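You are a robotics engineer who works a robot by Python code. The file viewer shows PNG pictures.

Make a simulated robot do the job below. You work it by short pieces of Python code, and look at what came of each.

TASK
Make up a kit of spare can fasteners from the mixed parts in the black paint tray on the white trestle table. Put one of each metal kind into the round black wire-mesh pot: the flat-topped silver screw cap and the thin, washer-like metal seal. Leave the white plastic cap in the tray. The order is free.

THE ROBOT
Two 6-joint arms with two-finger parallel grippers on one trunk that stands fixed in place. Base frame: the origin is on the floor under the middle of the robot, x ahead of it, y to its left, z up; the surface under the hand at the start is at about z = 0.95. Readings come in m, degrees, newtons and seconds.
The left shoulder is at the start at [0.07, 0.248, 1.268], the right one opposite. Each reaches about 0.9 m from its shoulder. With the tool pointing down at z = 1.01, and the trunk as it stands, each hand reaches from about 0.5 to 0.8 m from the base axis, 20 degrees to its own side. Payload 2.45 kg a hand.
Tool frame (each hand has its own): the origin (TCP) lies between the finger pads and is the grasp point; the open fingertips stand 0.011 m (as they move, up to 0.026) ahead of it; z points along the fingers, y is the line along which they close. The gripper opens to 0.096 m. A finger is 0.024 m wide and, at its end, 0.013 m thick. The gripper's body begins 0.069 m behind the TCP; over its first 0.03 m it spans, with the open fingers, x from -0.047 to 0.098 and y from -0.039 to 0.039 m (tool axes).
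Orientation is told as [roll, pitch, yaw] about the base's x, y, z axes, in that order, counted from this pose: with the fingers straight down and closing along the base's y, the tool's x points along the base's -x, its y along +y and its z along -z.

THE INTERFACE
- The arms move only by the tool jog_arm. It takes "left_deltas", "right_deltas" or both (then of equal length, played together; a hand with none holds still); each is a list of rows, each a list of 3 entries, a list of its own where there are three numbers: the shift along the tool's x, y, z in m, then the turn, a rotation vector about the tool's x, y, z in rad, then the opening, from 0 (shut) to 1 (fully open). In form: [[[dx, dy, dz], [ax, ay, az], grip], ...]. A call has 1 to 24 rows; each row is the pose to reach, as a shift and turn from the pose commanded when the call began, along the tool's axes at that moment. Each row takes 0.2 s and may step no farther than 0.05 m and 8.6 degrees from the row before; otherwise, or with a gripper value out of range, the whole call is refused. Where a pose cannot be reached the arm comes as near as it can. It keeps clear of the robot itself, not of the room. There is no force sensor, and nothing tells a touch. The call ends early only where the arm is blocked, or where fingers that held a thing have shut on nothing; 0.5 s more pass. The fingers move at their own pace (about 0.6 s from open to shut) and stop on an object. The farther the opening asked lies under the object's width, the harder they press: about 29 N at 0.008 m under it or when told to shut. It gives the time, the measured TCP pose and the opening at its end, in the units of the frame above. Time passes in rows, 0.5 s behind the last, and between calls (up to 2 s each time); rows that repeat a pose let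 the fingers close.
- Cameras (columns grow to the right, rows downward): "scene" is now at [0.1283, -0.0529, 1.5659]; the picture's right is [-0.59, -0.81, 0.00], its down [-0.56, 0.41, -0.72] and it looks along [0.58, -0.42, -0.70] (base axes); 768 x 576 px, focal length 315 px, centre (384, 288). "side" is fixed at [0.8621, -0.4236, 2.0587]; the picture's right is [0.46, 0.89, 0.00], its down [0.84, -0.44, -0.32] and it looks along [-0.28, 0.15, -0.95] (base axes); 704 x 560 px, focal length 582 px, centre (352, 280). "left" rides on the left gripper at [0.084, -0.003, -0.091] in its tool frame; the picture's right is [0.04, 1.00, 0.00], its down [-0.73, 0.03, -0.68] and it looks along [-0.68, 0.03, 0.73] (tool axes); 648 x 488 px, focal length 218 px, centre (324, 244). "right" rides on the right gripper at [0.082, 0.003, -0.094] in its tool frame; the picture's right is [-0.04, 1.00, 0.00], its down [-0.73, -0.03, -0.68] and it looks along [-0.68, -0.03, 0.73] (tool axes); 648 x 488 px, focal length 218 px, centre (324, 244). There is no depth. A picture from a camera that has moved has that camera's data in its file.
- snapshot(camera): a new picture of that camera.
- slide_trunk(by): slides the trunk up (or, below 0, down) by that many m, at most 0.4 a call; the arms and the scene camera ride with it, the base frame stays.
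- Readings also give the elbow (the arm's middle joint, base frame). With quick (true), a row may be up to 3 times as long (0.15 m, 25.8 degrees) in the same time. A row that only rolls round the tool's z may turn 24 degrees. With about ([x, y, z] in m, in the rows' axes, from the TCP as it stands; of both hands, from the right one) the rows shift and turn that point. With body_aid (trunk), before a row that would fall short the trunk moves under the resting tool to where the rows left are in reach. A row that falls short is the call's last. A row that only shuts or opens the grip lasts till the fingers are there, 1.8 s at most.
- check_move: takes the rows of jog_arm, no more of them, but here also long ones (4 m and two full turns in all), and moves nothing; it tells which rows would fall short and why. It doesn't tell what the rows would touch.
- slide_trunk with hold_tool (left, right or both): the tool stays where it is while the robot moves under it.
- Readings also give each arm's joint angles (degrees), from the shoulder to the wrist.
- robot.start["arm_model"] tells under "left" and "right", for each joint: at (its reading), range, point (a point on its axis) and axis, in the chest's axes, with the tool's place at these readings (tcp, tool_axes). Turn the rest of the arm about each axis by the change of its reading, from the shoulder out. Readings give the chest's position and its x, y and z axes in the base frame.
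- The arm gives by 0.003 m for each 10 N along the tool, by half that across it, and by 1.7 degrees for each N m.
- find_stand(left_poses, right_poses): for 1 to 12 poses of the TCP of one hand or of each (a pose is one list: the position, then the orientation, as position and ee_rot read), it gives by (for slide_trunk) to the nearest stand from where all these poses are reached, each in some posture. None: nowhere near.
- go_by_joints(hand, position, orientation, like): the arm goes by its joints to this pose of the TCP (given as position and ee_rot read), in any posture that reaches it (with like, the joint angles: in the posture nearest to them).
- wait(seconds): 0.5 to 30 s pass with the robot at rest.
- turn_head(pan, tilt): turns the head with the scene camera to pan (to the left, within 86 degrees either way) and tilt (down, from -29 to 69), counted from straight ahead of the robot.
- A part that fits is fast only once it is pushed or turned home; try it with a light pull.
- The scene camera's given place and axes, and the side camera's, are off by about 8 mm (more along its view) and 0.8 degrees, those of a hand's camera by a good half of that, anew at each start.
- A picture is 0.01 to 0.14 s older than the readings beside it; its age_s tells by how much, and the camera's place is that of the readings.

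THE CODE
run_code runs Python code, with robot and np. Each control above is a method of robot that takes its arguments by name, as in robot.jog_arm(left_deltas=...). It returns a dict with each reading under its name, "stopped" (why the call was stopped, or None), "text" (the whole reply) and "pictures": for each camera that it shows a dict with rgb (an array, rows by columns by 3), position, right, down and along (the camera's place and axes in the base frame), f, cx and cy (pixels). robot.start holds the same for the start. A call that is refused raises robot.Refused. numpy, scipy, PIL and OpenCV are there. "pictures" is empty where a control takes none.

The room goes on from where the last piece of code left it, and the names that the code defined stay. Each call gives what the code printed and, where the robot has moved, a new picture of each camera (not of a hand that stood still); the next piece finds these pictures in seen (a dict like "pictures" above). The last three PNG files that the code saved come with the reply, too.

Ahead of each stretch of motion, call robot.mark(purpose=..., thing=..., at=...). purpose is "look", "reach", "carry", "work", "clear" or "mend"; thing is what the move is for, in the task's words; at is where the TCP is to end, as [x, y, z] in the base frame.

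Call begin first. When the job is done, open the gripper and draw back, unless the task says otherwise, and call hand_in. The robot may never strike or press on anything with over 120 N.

Request:
begin()

```text
The code runs in /workdir/runs/start0.
time: 0.0
left_position: [0.564, 0.2482, 1.2656]
left_ee_rot: [-0.1, 0.1, -0.1]
left_finger_gap: 0.0959
left_joint angles: [153.2, 0.0, 0.0, 90.3, 0.0, -62.7, 0.0]
left_elbow: [0.2686, 0.2478, 1.5896]
right_position: [0.5639, -0.2488, 1.3237]
right_ee_rot: [0.0, 0.0, 0.0]
right_finger_gap: 0.0962
right_joint angles: [155.8, 0.0, 0.0, 83.6, 0.0, -72.1, 0.0]
right_elbow: [0.2537, -0.2481, 1.5984]
trunk travel left (down, up): [-0.752, 0.088]
chest position: [0.0051, 0.0009, 1.2683]
chest axes: [[1.0, 0.0, -0.0037], [0.0, 1.0, 0.0], [0.0037, 0.0, 1.0]]
head pan, tilt: [-36.2, 44.1]
at 0 s; pictures: scene, right, left, side
```

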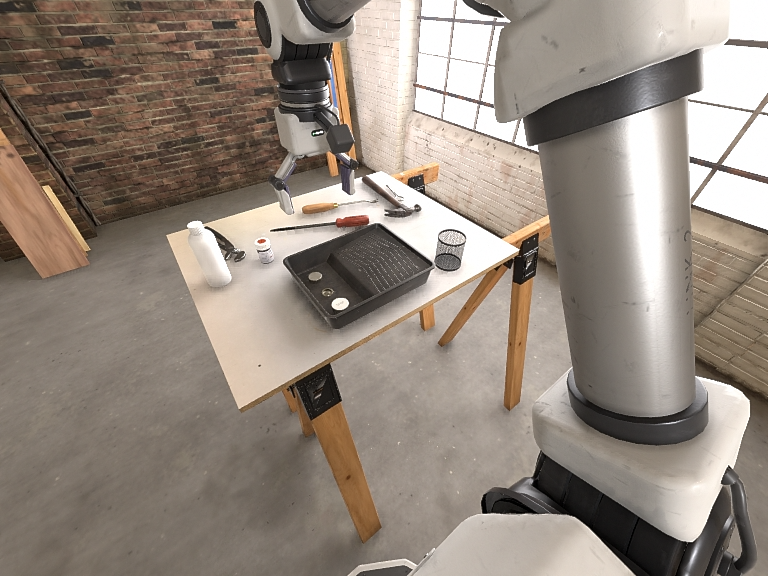

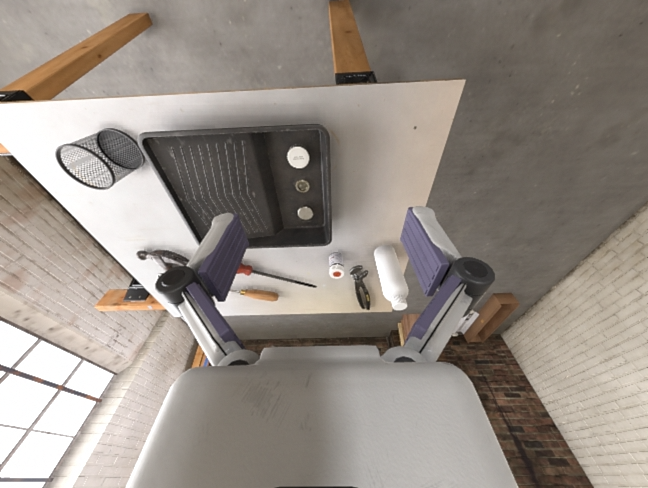

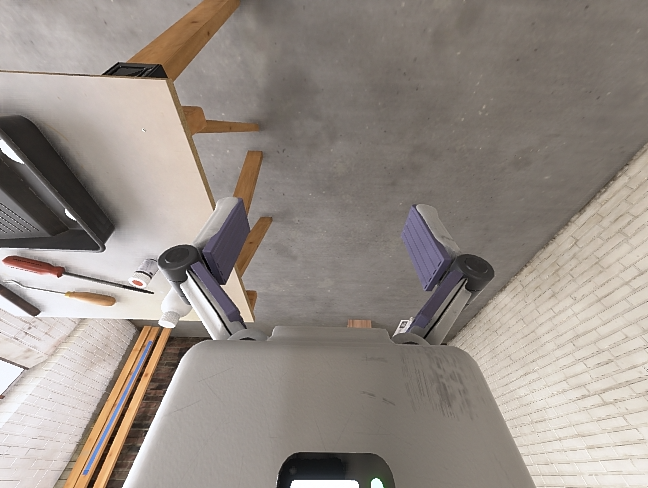

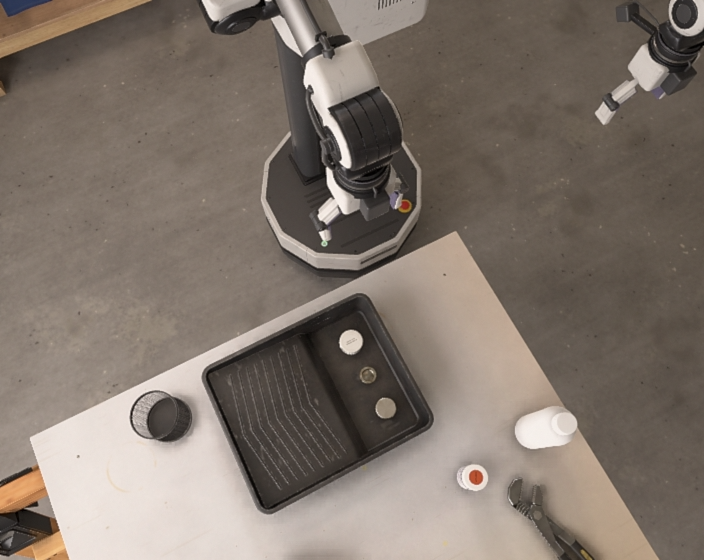

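```python
from PIL import Image
import json
P=robot.start['pictures']
for k,v in P.items():
    print(k,{a:b for a,b in v.items() if a!='rgb'})
print([k for k in robot.start.keys()])
print(robot.start['arm_model'])
def crop(p,box,s,name):
    im=Image.fromarray(np.array(p['rgb']).astype('uint8')).crop(box)
    im=im.resize((im.width*s,im.height*s),Image.LANCZOS); im.save(name)
crop(P['side'],(310,300,440,440),7,'a.png')
crop(P['right'],(260,120,350,250),8,'b.png')
crop(P['scene'],(275,215,475,335),5,'c.png')
```

```text
scene {'position': array([ 0.1283, -0.0529,  1.5659]), 'right': array([-0.5906, -0.8069,  0.0022]), 'down': array([-0.5643,  0.4111, -0.7159]), 'along': array([ 0.5768, -0.4241, -0.6982]), 'f': 315.2, 'cx': 384.0, 'cy': 288.0, 'age_s': 0.049}
right {'position': array([ 0.4826, -0.246 ,  1.4162]), 'right': array([3.980e-02, 9.992e-01, 6.000e-04]), 'down': array([ 0.7347, -0.0296,  0.6778]), 'along': array([ 0.6772, -0.0266, -0.7353]), 'f': 217.5, 'cx': 324.0, 'cy': 244.0, 'age_s': 0.023}
left {'position': array([0.4788, 0.2459, 1.3567]), 'right': array([-3.920e-02,  9.992e-01, -2.000e-04]), 'down': array([0.7348, 0.0289, 0.6776]), 'along': array([ 0.6771,  0.0264, -0.7354]), 'f': 217.5, 'cx': 324.0, 'cy': 244.0, 'age_s': 0.036}
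side {'position': array([ 0.8621, -0.4236,  2.0587]), 'right': array([0.4629, 0.8864, 0.    ]), 'down': array([ 0.8398, -0.4386, -0.3198]), 'along': array([-0.2835,  0.148 , -0.9475]), 'f': 582.5, 'cx': 352.0, 'cy': 280.0, 'age_s': 0.082}
['stopped', 'text', 'time', 'left_position', 'left_ee_rot', 'left_finger_gap', 'left_joint angles', 'left_elbow', 'right_position', 'right_ee_rot', 'right_finger_gap', 'right_joint angles', 'right_elbow', 'trunk travel left (down, up)', 'chest position', 'chest axes', 'head pan, tilt', 'pictures', 'arm_model']
{'left': {'at': [153.15, 0.01, 0.0, 90.34, 0.0, -62.65, 0.0], 'range': [[-66.0, 170.0], [-23.0, 147.0], [0.0, 0.0], [2.0, 144.0], [-164.0, 164.0], [-115.0, 115.0], [-172.0, 172.0]], 'point': [[0.0653, 0.1759, 0.0005], [0.0653, 0.2482, 0.0005], [0.1158, 0.2483, 0.1013], [0.2614, 0.2483, 0.3225], [0.3642, 0.2483, 0.305], [0.5528, 0.2483, 0.209], [0.5532, 0.2483, 0.154]], 'axis': [[0.0, -1.0, 0.0], [-0.8939, 0.0, 0.4483], [0.0, 0.0, 0.0], [0.0, 1.0, -0.0001], [-0.8912, 0.0, 0.4535], [0.0, -1.0, 0.0001], [-0.0065, 0.0001, 1.0]], 'slides': [False, False, False, False, False, False, False], 'tcp': [0.5542, 0.2483, 0.0024], 'tool_axes': [[-1.0, 0.0, -0.0065], [0.0, 1.0, -0.0001], [0.0065, -0.0001, -1.0]]}, 'right': {'at': [155.78, 0.01, 0.0, 83.56, -0.01, -72.07, 0.0], 'range': [[-66.0, 170.0], [-23.0, 147.0], [0.0, 0.0], [2.0, 144.0], [-164.0, 164.0], [-115.0, 115.0], [-172.0, 172.0]], 'point': [[0.0653, -0.1759, 0.0005], [0.0653, -0.2482, 0.0005], [0.1111, -0.2482, 0.1035], [0.2464, -0.2482, 0.3312], [0.3507, -0.2482, 0.3307], [0.5525, -0.2482, 0.2668], [0.5528, -0.2482, 0.2118]], 'axis': [[0.0, -1.0, 0.0], [0.9135, 0.0, -0.4068], [0.0, 0.0, 0.0], [0.0, 1.0, 0.0001], [0.9534, 0.0, -0.3017], [0.0, -1.0, 0.0], [0.0064, 0.0, -1.0]], 'slides':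 [False, False, False, False, False, False, False], 'tcp': [0.5538, -0.2483, 0.0602], 'tool_axes': [[-1.0, 0.0, -0.0064], [0.0, 1.0, 0.0], [0.0064, 0.0, -1.0]]}}
at 0 s; pictures: a.png, b.png, c.png
```

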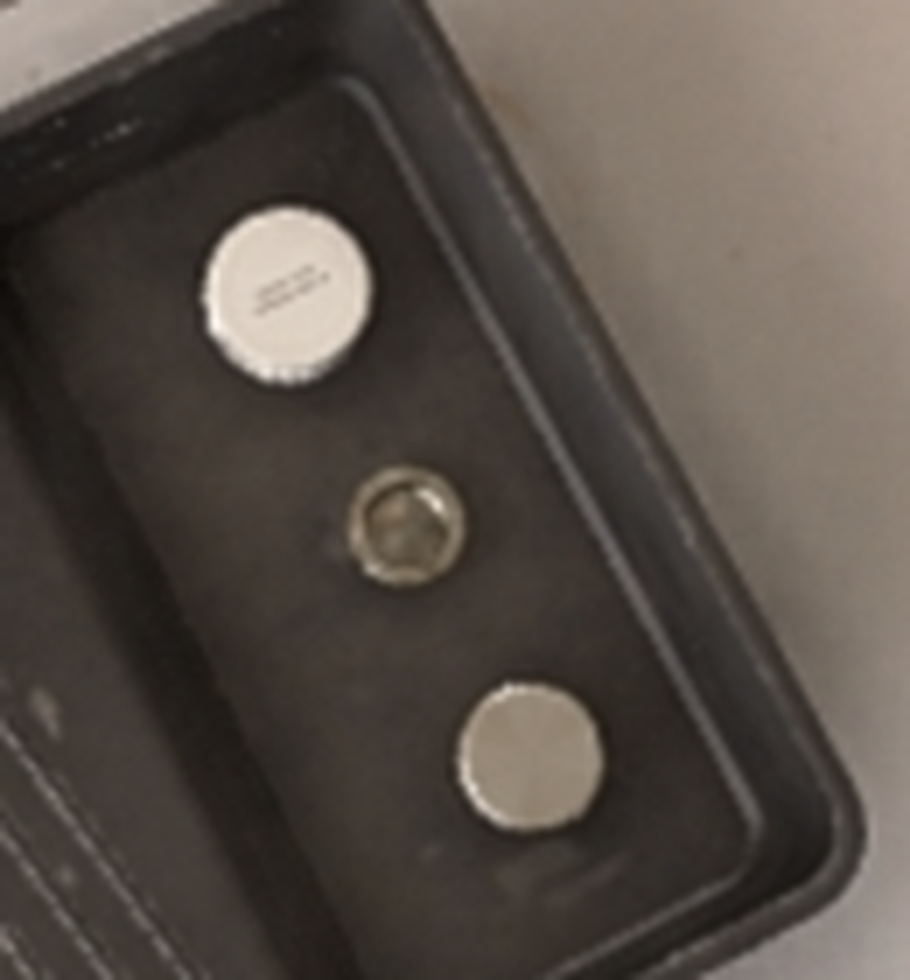

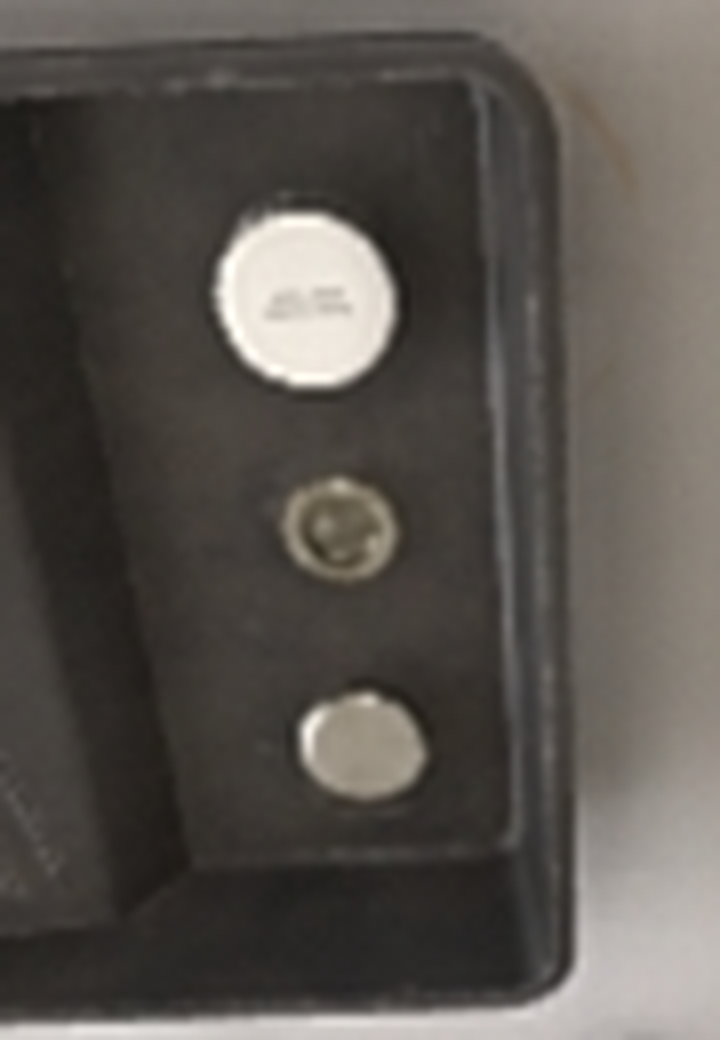

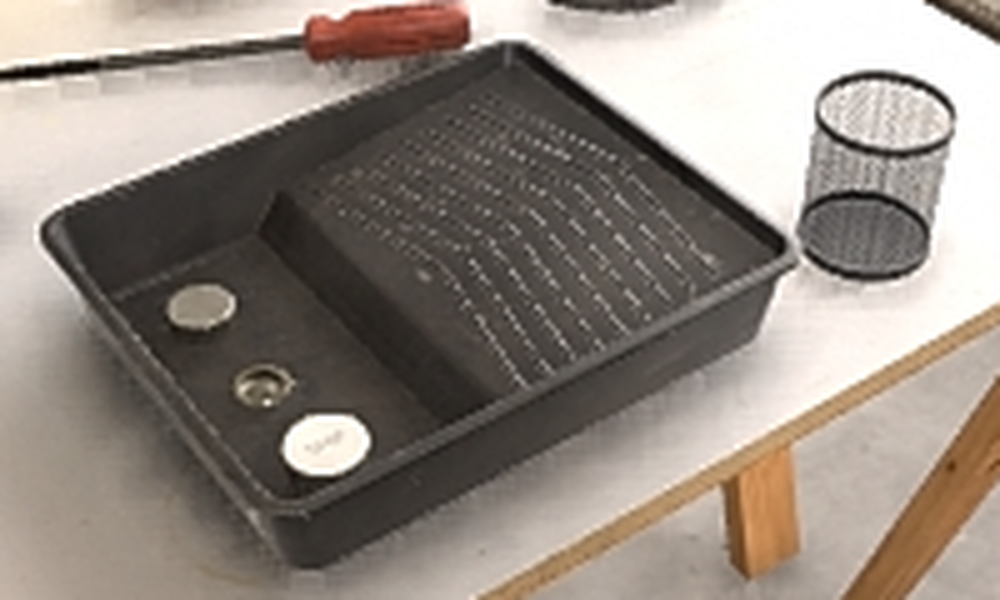

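```python
def ray(p,u,v):
    d=np.array(p['along'])+np.array(p['right'])*(u-p['cx'])/p['f']+np.array(p['down'])*(v-p['cy'])/p['f']
    return np.array(p['position']),d/np.linalg.norm(d)
def tri(obs):
    A=np.zeros((3,3));b=np.zeros(3)
    rs=[ray(*o) for o in obs]
    for o,d in rs:
        M=np.eye(3)-np.outer(d,d);A+=M;b+=M@o
    x=np.linalg.solve(A,b)
    return x,[round(float(np.linalg.norm(np.cross(x-o,d))),4) for o,d in rs]
def onz(p,u,v,z):
    o,d=ray(p,u,v);return o+d*(z-o[2])/d[2]
def proj(p,x):
    r=np.array(x)-p['position'];z=r@p['along']
    return np.array([p['cx']+p['f']*(r@p['right'])/z,p['cy']+p['f']*(r@p['down'])/z])
np.set_printoptions(precision=4,suppress=True)
S,R,C=P['side'],P['right'],P['scene']
def s(u,v):return (S,310+u/7,300+v/7)
def r(u,v):return (R,260+u/8,120+v/8)
def c(u,v):return (C,275+u/5,215+v/5)
for n,o in dict(white=[s(289,289),r(308,302),c(326,443)],seal=[s(407,524),r(340,530),c(263,385)],cap=[s(532,755),r(364,748),c(201,305)],
   floorcorner=[s(752,850),r(512,845),c(113,297)],rimcorner=[s(850,880),r(562,990),c(48,228)]).items():
    print(n,tri(o),tri(o[:2]),tri(o[1:]),tri([o[0],o[2]]))
print('table corner',tri([(S,456.5,231.5),(R,465.5,80),(C,240,408)]))
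print('spot',tri([(S,445,274),(R,415,127.5),(C,259.5,365.5),(P['left'],143,130)]))
crop(P['side'],(115,375,215,455),9,'a.png')
crop(P['right'],(45,115,155,200),8,'b.png')
crop(P['scene'],(420,220,480,280),12,'c.png')
```

```text
white (array([ 0.6495, -0.3036,  0.961 ]), [0.0096, 0.0059, 0.0097]) (array([ 0.6479, -0.3081,  0.9762]), [0.0046, 0.0046]) (array([ 0.6661, -0.3056,  0.938 ]), [0.0038, 0.0038]) (array([ 0.6465, -0.3024,  0.9585]), [0.0091, 0.0091])
seal (array([ 0.7196, -0.3035,  0.9487]), [0.01, 0.0067, 0.0105]) (array([ 0.717 , -0.3084,  0.9643]), [0.0047, 0.0047]) (array([ 0.7455, -0.3073,  0.9168]), [0.0034, 0.0034]) (array([ 0.7167, -0.3023,  0.9449]), [0.0094, 0.0094])
cap (array([ 0.7898, -0.3031,  0.9579]), [0.0103, 0.0066, 0.0107]) (array([ 0.7865, -0.3083,  0.9716]), [0.005, 0.005]) (array([ 0.8252, -0.3081,  0.9205]), [0.0026, 0.0026]) (array([ 0.7875, -0.3022,  0.9531]), [0.0097, 0.0097])
floorcorner (array([ 0.8364, -0.2628,  0.9499]), [0.0092, 0.007, 0.0062]) (array([ 0.8338, -0.2661,  0.9611]), [0.0065, 0.0065]) (array([ 0.8595, -0.2624,  0.9279]), [0.0023, 0.0023]) (array([ 0.8346, -0.264 ,  0.9447]), [0.0067, 0.0067])
rimcorner (array([ 0.8569, -0.247 ,  0.9982]), [0.0134, 0.008, 0.0104]) (array([ 0.8529, -0.253 ,  1.0112]), [0.0084, 0.0084]) (array([ 0.8952, -0.2457,  0.9662]), [0.0015, 0.0015]) (array([ 0.8552, -0.2479,  0.9915]), [0.011, 0.011])
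table corner (array([0.5364, 0.004 , 0.9352]), [0.0093, 0.0038, 0.0087])
spot (array([ 0.6068, -0.067 ,  0.9395]), [0.0085, 0.0065, 0.0112, 0.0039])
at 0 s; pictures: a.png, b.png, c.png
```

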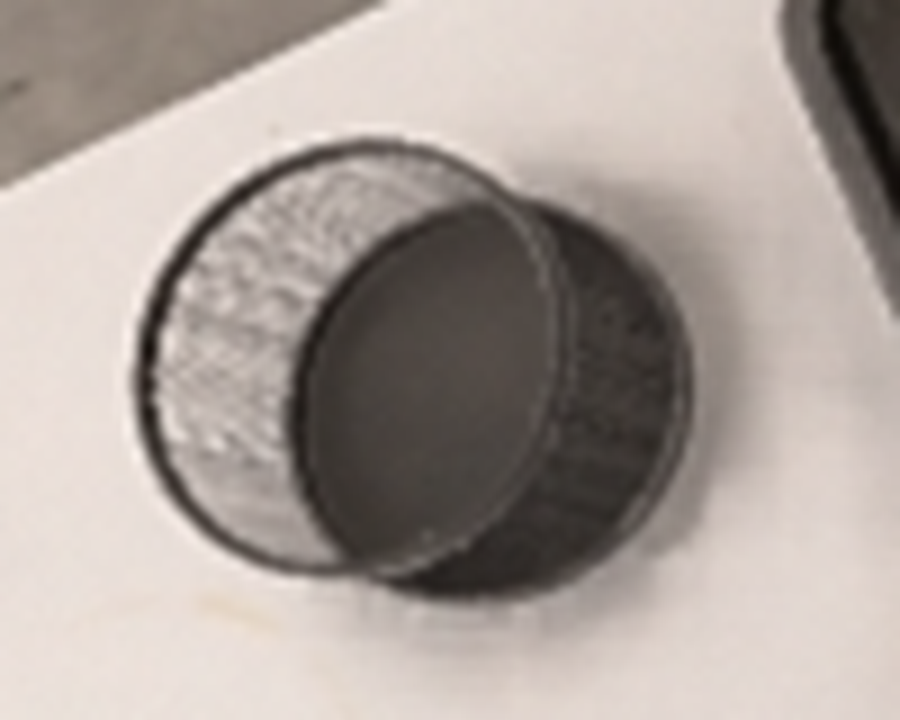

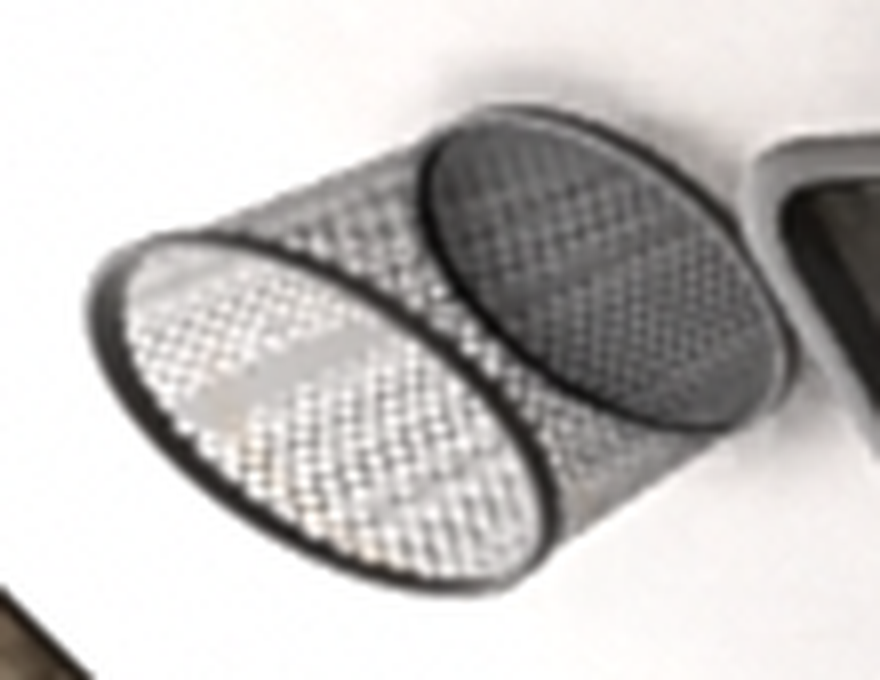

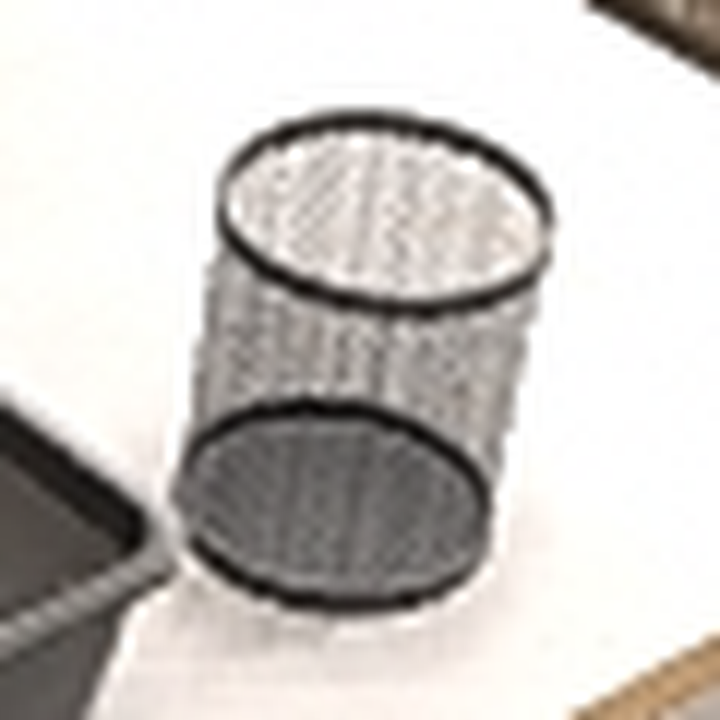

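```python
crop(P['scene'],(255,85,375,225),7,'a.png')
crop(P['right'],(140,190,510,380),3,'b.png')
crop(P['side'],(295,160,425,260),7,'c.png')
print(robot.start['text'])
print('pot top',tri([(S,115+353/9,375+357/9),(R,45+322/8,115+412/8),(C,420+386/12,220+213/12)]))
print('pot bot',tri([(S,115+492/9,375+397/9),(R,45+607/8,115+268/8),(C,420+334/12,220+506/12)]))
```

```text
time: 0.0
left_position: [0.564, 0.2482, 1.2656]
left_ee_rot: [-0.1, 0.1, -0.1]
left_finger_gap: 0.0959
left_joint angles: [153.2, 0.0, 0.0, 90.3, 0.0, -62.7, 0.0]
left_elbow: [0.2686, 0.2478, 1.5896]
right_position: [0.5639, -0.2488, 1.3237]
right_ee_rot: [0.0, 0.0, 0.0]
right_finger_gap: 0.0962
right_joint angles: [155.8, 0.0, 0.0, 83.6, 0.0, -72.1, 0.0]
right_elbow: [0.2537, -0.2481, 1.5984]
trunk travel left (down, up): [-0.752, 0.088]
chest position: [0.0051, 0.0009, 1.2683]
chest axes: [[1.0, 0.0, -0.0037], [0.0, 1.0, 0.0], [0.0037, 0.0, 1.0]]
head pan, tilt: [-36.2, 44.1]
pot top (array([ 0.622 , -0.672 ,  1.0359]), [0.0087, 0.006, 0.0108])
pot bot (array([ 0.6215, -0.6721,  0.9443]), [0.0093, 0.0068, 0.0109])
at 0 s; pictures: a.png, b.png, c.png
```

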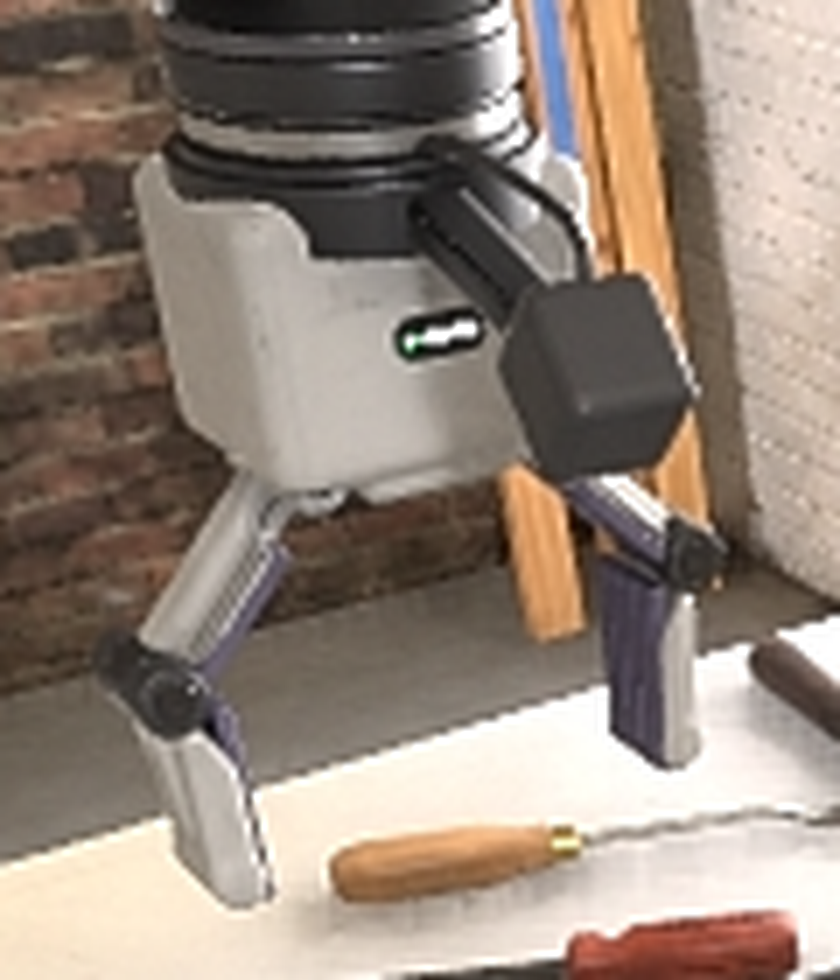

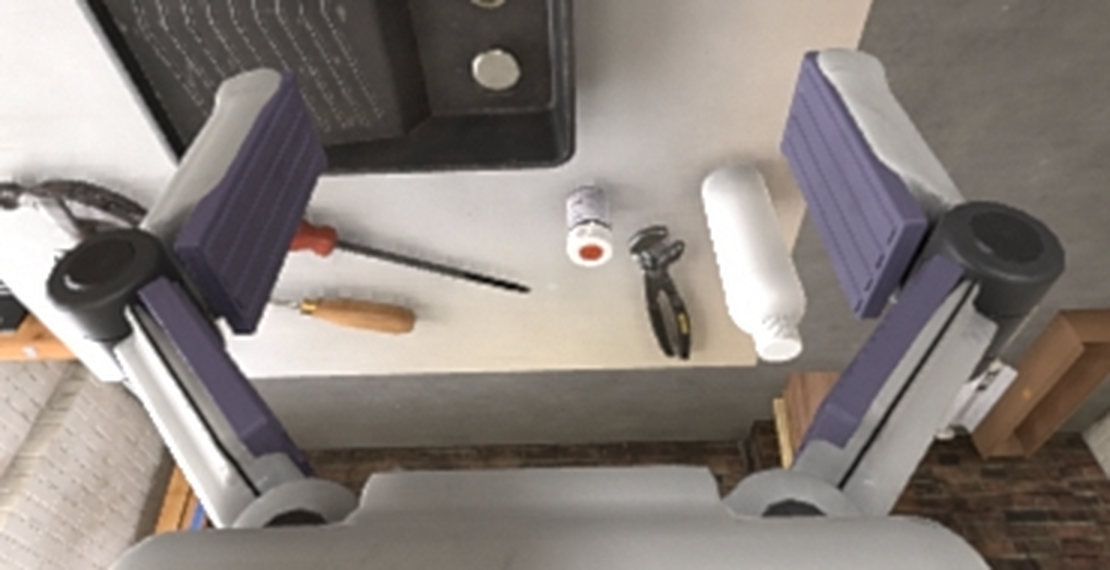

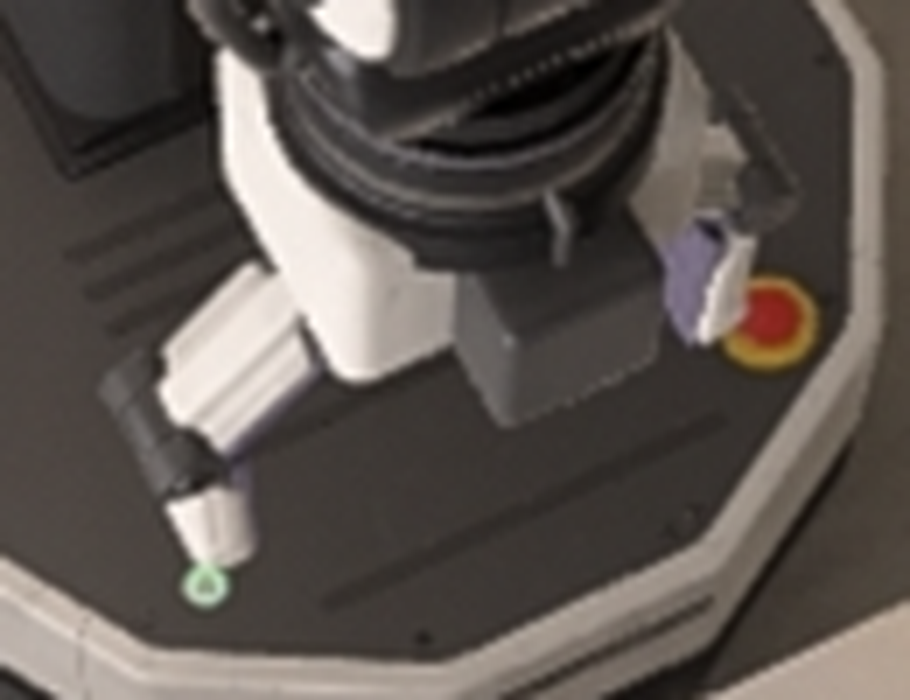

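```python
from scipy.spatial.transform import Rotation as Rot
from scipy.optimize import least_squares
R0=np.diag([-1.,1,-1])
def toolR(rpy): return Rot.from_euler('xyz',rpy,degrees=True).as_matrix()@R0
p0=np.array(robot.start['right_position']);T0=toolR(robot.start['right_ee_rot'])
print('cam in tool',T0.T@(R['position']-p0), T0.T@R['right'],T0.T@R['down'],T0.T@R['along'])
for pt,uv in [((0.012,-0.048,0.011),(290,72)),((-0.012,-0.048,0.011),(326,165)),((0.012,0.048,0.011),(808,52)),((-0.012,0.048,0.011),(781,148))]:
    w=p0+T0@np.array(pt)
    print(pt,(proj(R,w)-[140,190])*3,uv,'scene',(proj(C,w)-[255,85])*7,'side',(proj(S,w)-[295,160])*7)
def onplane(p,u,v,n,pt):
    o,d=ray(p,u,v);return o+d*((pt-o)@n)/(d@n)
for uv,y in [((290,72),-.048),((326,165),-.048),((250,333),-.048),((197,268),-.048),((808,52),.048),((781,148),.048),((860,316),.048),((908,225),.048)]:
    w=onplane(R,140+uv[0]/3,190+uv[1]/3,T0[:,1],p0+T0[:,1]*y);print(uv,T0.T@(w-p0))
for a,b in [((103,262),(694,557)),((1008,238),(170,700))]:
    x,e=tri([(R,140+a[0]/3,190+a[1]/3),(C,255+b[0]/7,85+b[1]/7)]);print(T0.T@(x-p0),e)
for uv in [(103,262),(48,285),(160,245),(1008,238),(1064,255),(945,225)]:
    w=onplane(R,140+uv[0]/3,190+uv[1]/3,T0[:,0],p0+T0[:,0]*0.016);print(uv,T0.T@(w-p0))
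crop(P['right'],(0,60,480,330),3,'a.png')
crop(P['side'],(0,210,704,560),2,'b.png')
crop(P['scene'],(150,160,550,430),4,'c.png')
```

```text
cam in tool [ 0.0813  0.0028 -0.0925] [-0.0398  0.9992 -0.0006] [-0.7347 -0.0296 -0.6778] [-0.6772 -0.0266  0.7353]
(0.012, -0.048, 0.011) [299.8686  68.9711] (290, 72) scene [676.1482 756.2514] side [242.6445 451.3191]
(-0.012, -0.048, 0.011) [333.4379 161.5309] (326, 165) scene [623.893  717.8421] side [297.477  549.9114]
(0.012, 0.048, 0.011) [808.3266  51.8023] (808, 52) scene [303.8173 880.2851] side [664.5031 250.5786]
(-0.012, 0.048, 0.011) [782.67   148.0946] (781, 148) scene [257.6438 835.2837] side [721.883  345.8008]
(290, 72) [ 0.0142 -0.048   0.0069]
(326, 165) [-0.0096 -0.048   0.0073]
(250, 333) [-0.0057 -0.048  -0.0354]
(197, 268) [ 0.0128 -0.048  -0.0372]
(808, 52) [0.0119 0.048  0.0111]
(781, 148) [-0.0127  0.048   0.0118]
(860, 316) [-0.0084  0.048  -0.0332]
(908, 225) [ 0.0138  0.048  -0.0338]
[ 0.0199 -0.0534 -0.0401] [0.0022, 0.0022]
[ 0.007   0.0654 -0.0326] [0.0014, 0.0014]
(103, 262) [ 0.016  -0.0588 -0.0384]
(48, 285) [ 0.016  -0.0641 -0.0419]
(160, 245) [ 0.016  -0.0523 -0.0357]
(1008, 238) [ 0.016   0.058  -0.0383]
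(1064, 255) [ 0.016   0.0633 -0.0412]
(945, 225) [ 0.016   0.0512 -0.0359]
at 0 s; pictures: a.png, b.png, c.png
```

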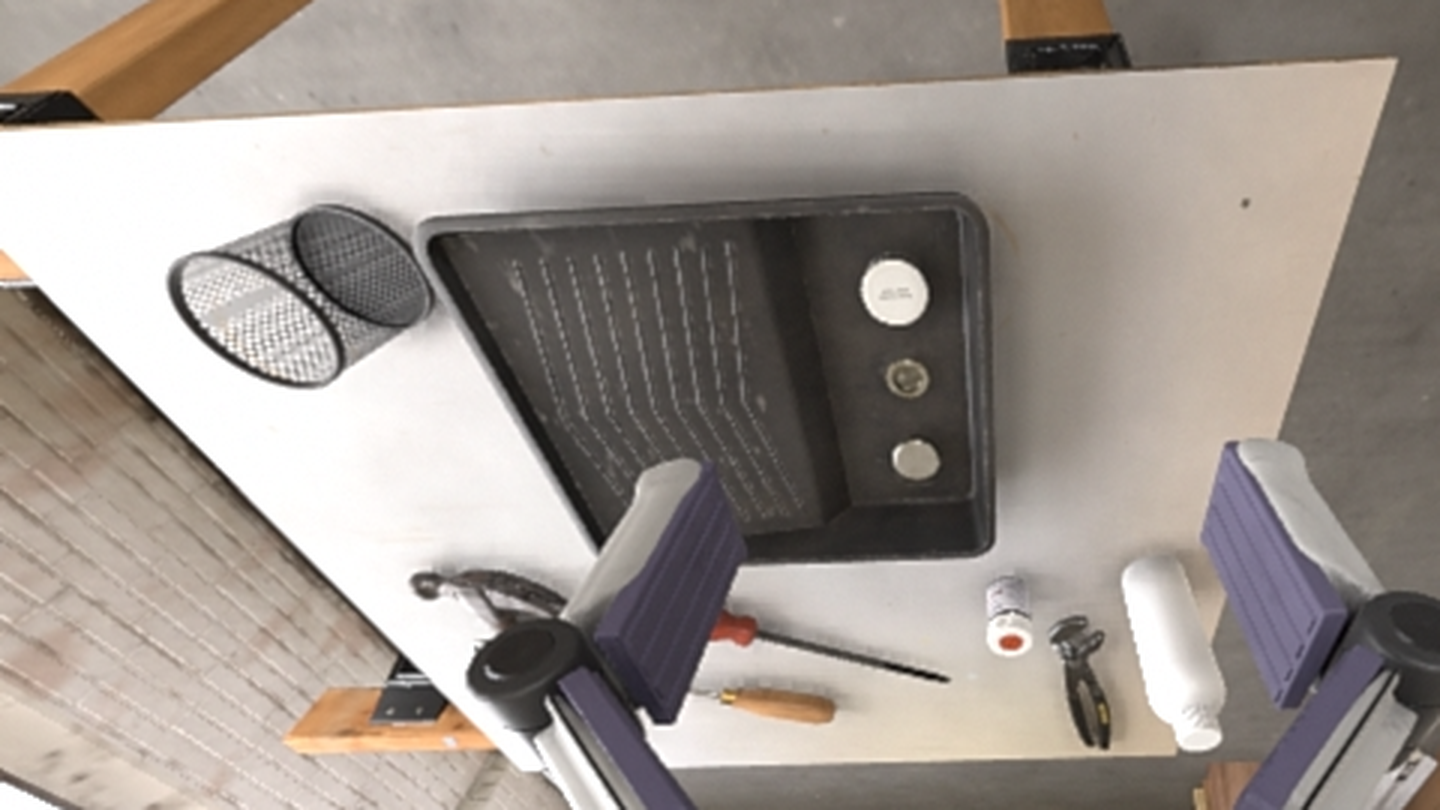

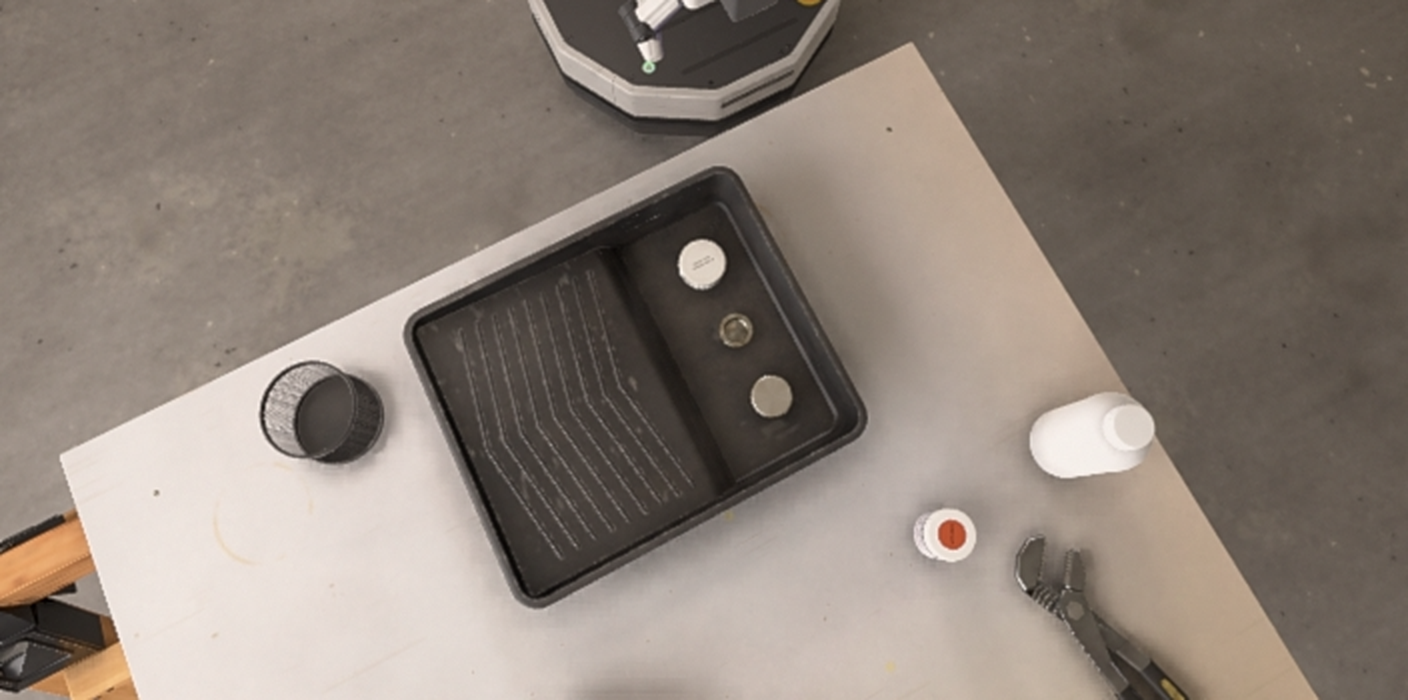

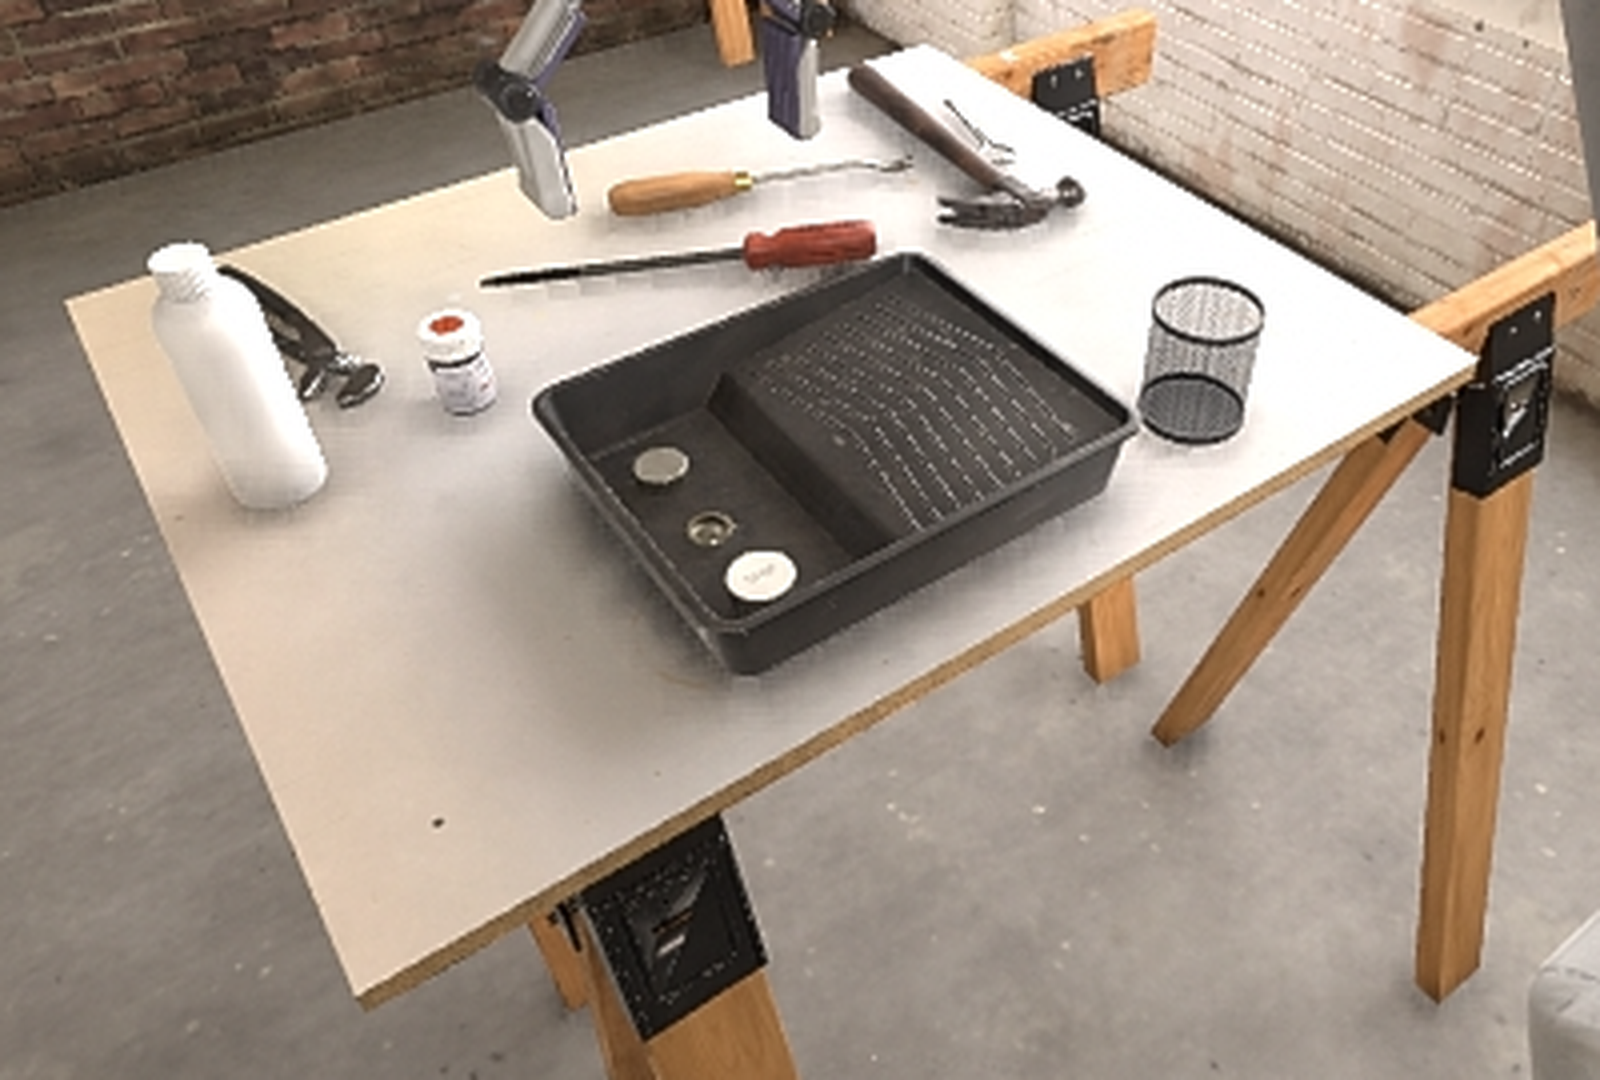

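```python
L=P['left']
crop(L,(0,50,260,340),5,'a.png')
def s2(u,v):return ('S',u/2,210+v/2)
def r2(u,v):return ('R',u/3,60+v/3)
def c2(u,v):return ('C',150+u/4,160+v/4)
def s1(u,v):return ('S',310+u/7,300+v/7)
def r1(u,v):return ('R',260+u/8,120+v/8)
def c1(u,v):return ('C',275+u/5,215+v/5)
obs=dict(white=[s1(289,287),r1(308,302),c1(326,443)],seal=[s1(407,524),r1(340,530),c1(263,385)],cap=[s1(532,755),r1(364,748),c1(201,305)],
 t_corner=[s2(912,42),r2(1397,60),c2(359,996),('L',172,80)],t_spot=[s2(889,129),r2(1246,203),c2(438,822),('L',143.5,130.5)],
 t_c2=[s2(60,456),c2(1478,360)],t_c3=[r2(1176,754),c2(65,302)],
 pill=[s2(952,535),r2(1011,643),c2(448,324),('L',137,283)],bottle=[s2(1133,426),r2(1200,737),c2(178,256)],
 sdtip=[r2(951,680),c2(480,284),('L',154,293)],
 pottop=[('S',115+353/9,375+357/9),('R',45+328/8,115+412/8),('C',420+386/12,220+211/12)],
 potbot=[('S',115+492/9,375+397/9),('R',45+611/8,115+268/8),('C',420+334/12,220+504/12)],
 mark=[s1(46,710),r2(761,404),c1(424,274)])
fixed=[(p0+T0@np.array([0.012,-0.048,0.011]),[('R',140+292/3,190+70/3),('C',255+662/7,85+768/7)]),
 (p0+T0@np.array([-0.012,-0.048,0.011]),[('R',140+326/3,190+163/3),('C',255+612/7,85+732/7)]),
 (p0+T0@np.array([0.012,0.048,0.011]),[('R',140+808/3,190+52/3),('C',255+274/7,85+897/7)]),
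 (p0+T0@np.array([-0.012,0.048,0.011]),[('R',140+781/3,190+148/3),('S',295+692/7,160+345/7)])]
cams0=dict(S=S,R=R,C=C,L=L)
sig=dict(S=(.008,.8),C=(.008,.8),R=(.0045,.45),L=(.0045,.45))
names=list(obs)
def adj(p,d):
    Q=Rot.from_rotvec(d[3:]).as_matrix()
    q=dict(p);q['position']=p['position']+d[:3]
    for k in('right','down','along'):q[k]=Q@p[k]
    return q
def unpack(x):
    cs={k:adj(cams0[k],x[6*i:6*i+6]) for i,k in enumerate('SRCL')}
    return cs,{n:x[25+3*i:28+3*i] for i,n in enumerate(names)},x[24]
def res(x):
    cs,pts,zt=unpack(x);o=[]
    for i,k in enumerate('SRCL'):
        o+=list(x[6*i:6*i+3]/(sig[k][0]*.7))+list(x[6*i+3:6*i+6]/np.radians(sig[k][1]*.7))
    for n in names:
        for k,u,v in obs[n]:o+=list((proj(cs[k],pts[n])-[u,v])/(0.8 if k=='L' else .5))
        if n.startswith('t_'):o.append((pts[n][2]-zt)/.0005)
    for w,ob in fixed:
        for k,u,v in ob:o+=list((proj(cs[k],w)-[u,v])/1.5)
    return np.array(o)
x0=np.r_[np.zeros(24),.95,np.concatenate([tri([(cams0[k],u,v) for k,u,v in obs[n]])[0] for n in names])]
sol=least_squares(res,x0,loss='soft_l1');cs,pts,zt=unpack(sol.x)
print(sol.cost,zt);print(sol.x[:24].reshape(4,6))
for n in names:print(n,pts[n],[np.round(proj(cs[k],pts[n])-[u,v],1) for k,u,v in obs[n]])
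def T(o):return tri([(cs[k],u,v) for k,u,v in o])
print('floorcorner',T([s1(752,850),r1(512,845),c1(113,297)]))
print('ramp foot',T([s2(736,481),r1(190,865),c1(260,233)]))
print('ramp top',T([r1(120,920),c1(278,192)]))
print('rim',T([s1(845,880),r1(560,990),c1(48,226)]),T([s2(728,169),r2(975,203),c2(722,630)]))
for uv in [(640,600),(400,160),(300,700),(100,340),(600,950)]: print(uv,onz(cs['S'],310+uv[0]/7,300+uv[1]/7,zt+.003))
```

```text
16.17969287978702 0.9401354190575768
[[ 0.0014  0.0009  0.0051  0.0066 -0.0061  0.0038]
 [ 0.0018  0.0005 -0.0004  0.0029  0.0104 -0.0005]
 [ 0.0027 -0.0014 -0.0036 -0.012  -0.003  -0.0043]
 [ 0.0035 -0.0016  0.001  -0.0022 -0.0032  0.0059]]
white [ 0.6501 -0.3032  0.9644] [array([-0. ,  0.1]), array([ 0.1, -0.1]), array([-0.1, -0.1])]
seal [ 0.7207 -0.3033  0.9507] [array([-0.1,  0.1]), array([ 0.1, -0.2]), array([-0.1, -0.2])]
cap [ 0.7914 -0.3032  0.9586] [array([-0.,  0.]), array([-0.1, -0.1]), array([-0.1, -0. ])]
t_corner [0.5366 0.003  0.9399] [array([-0. , -0.2]), array([0., 0.]), array([-0.3,  0.1]), array([-4.8,  0.6])]
t_spot [ 0.6099 -0.0675  0.9404] [array([0.1, 0.1]), array([-0.1,  0.1]), array([0.5, 0.3]), array([ 1.3, -0.5])]
t_c2 [ 0.5351 -0.915   0.9401] [array([-0., -0.]), array([-0.1, -0.1])]
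t_c3 [1.2959 0.0027 0.9401] [array([ 0.2, -0.1]), array([ 0.1, -0.2])]
pill [ 0.969  -0.2271  1.0097] [array([ 0.1, -0. ]), array([-0.2, -0.2]), array([-0.1,  0. ]), array([0. , 0.3])]
bottle [ 0.953  -0.0807  1.1287] [array([ 0.1, -0.1]), array([0. , 0.7]), array([0.3, 0.6])]
sdtip [ 1.1193 -0.2947  0.9387] [array([ 0. , -0.1]), array([-0. , -0.2]), array([ 0.1, -0.1])]
pottop [ 0.6236 -0.6716  1.0369] [array([ 0., -0.]), array([0. , 0.1]), array([0.2, 0.1])]
potbot [ 0.623  -0.6712  0.9461] [array([-0.1, -0.1]), array([-0. ,  0.1]), array([-0.1,  0.1])]
mark [ 0.7238 -0.413   0.9751] [array([0.1, 0.1]), array([-0. , -0.4]), array([-0.1, -0.3])]
floorcorner (array([ 0.838 , -0.2629,  0.9504]), [0.0019, 0.0046, 0.0057])
ramp foot (array([ 0.8433, -0.3684,  0.9472]), [0.0002, 0.0008, 0.0009])
ramp top (array([ 0.8592, -0.3929,  0.9575]), [0.0006, 0.0006])
rim (array([ 0.8586, -0.2479,  0.9988]), [0.0037, 0.0041, 0.0005]) (array([ 0.588 , -0.2454,  1.0051]), [0.0012, 0.0021, 0.001])
(640, 600) [ 0.7673 -0.2555  0.9431]
(400, 160) [ 0.6277 -0.256   0.9431]
(300, 700) [ 0.7486 -0.3505  0.9431]
(100, 340) [ 0.6351 -0.3545  0.9431]
(600, 950) [ 0.8435 -0.3097  0.9431]
at 0 s; pictures: a.png
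```

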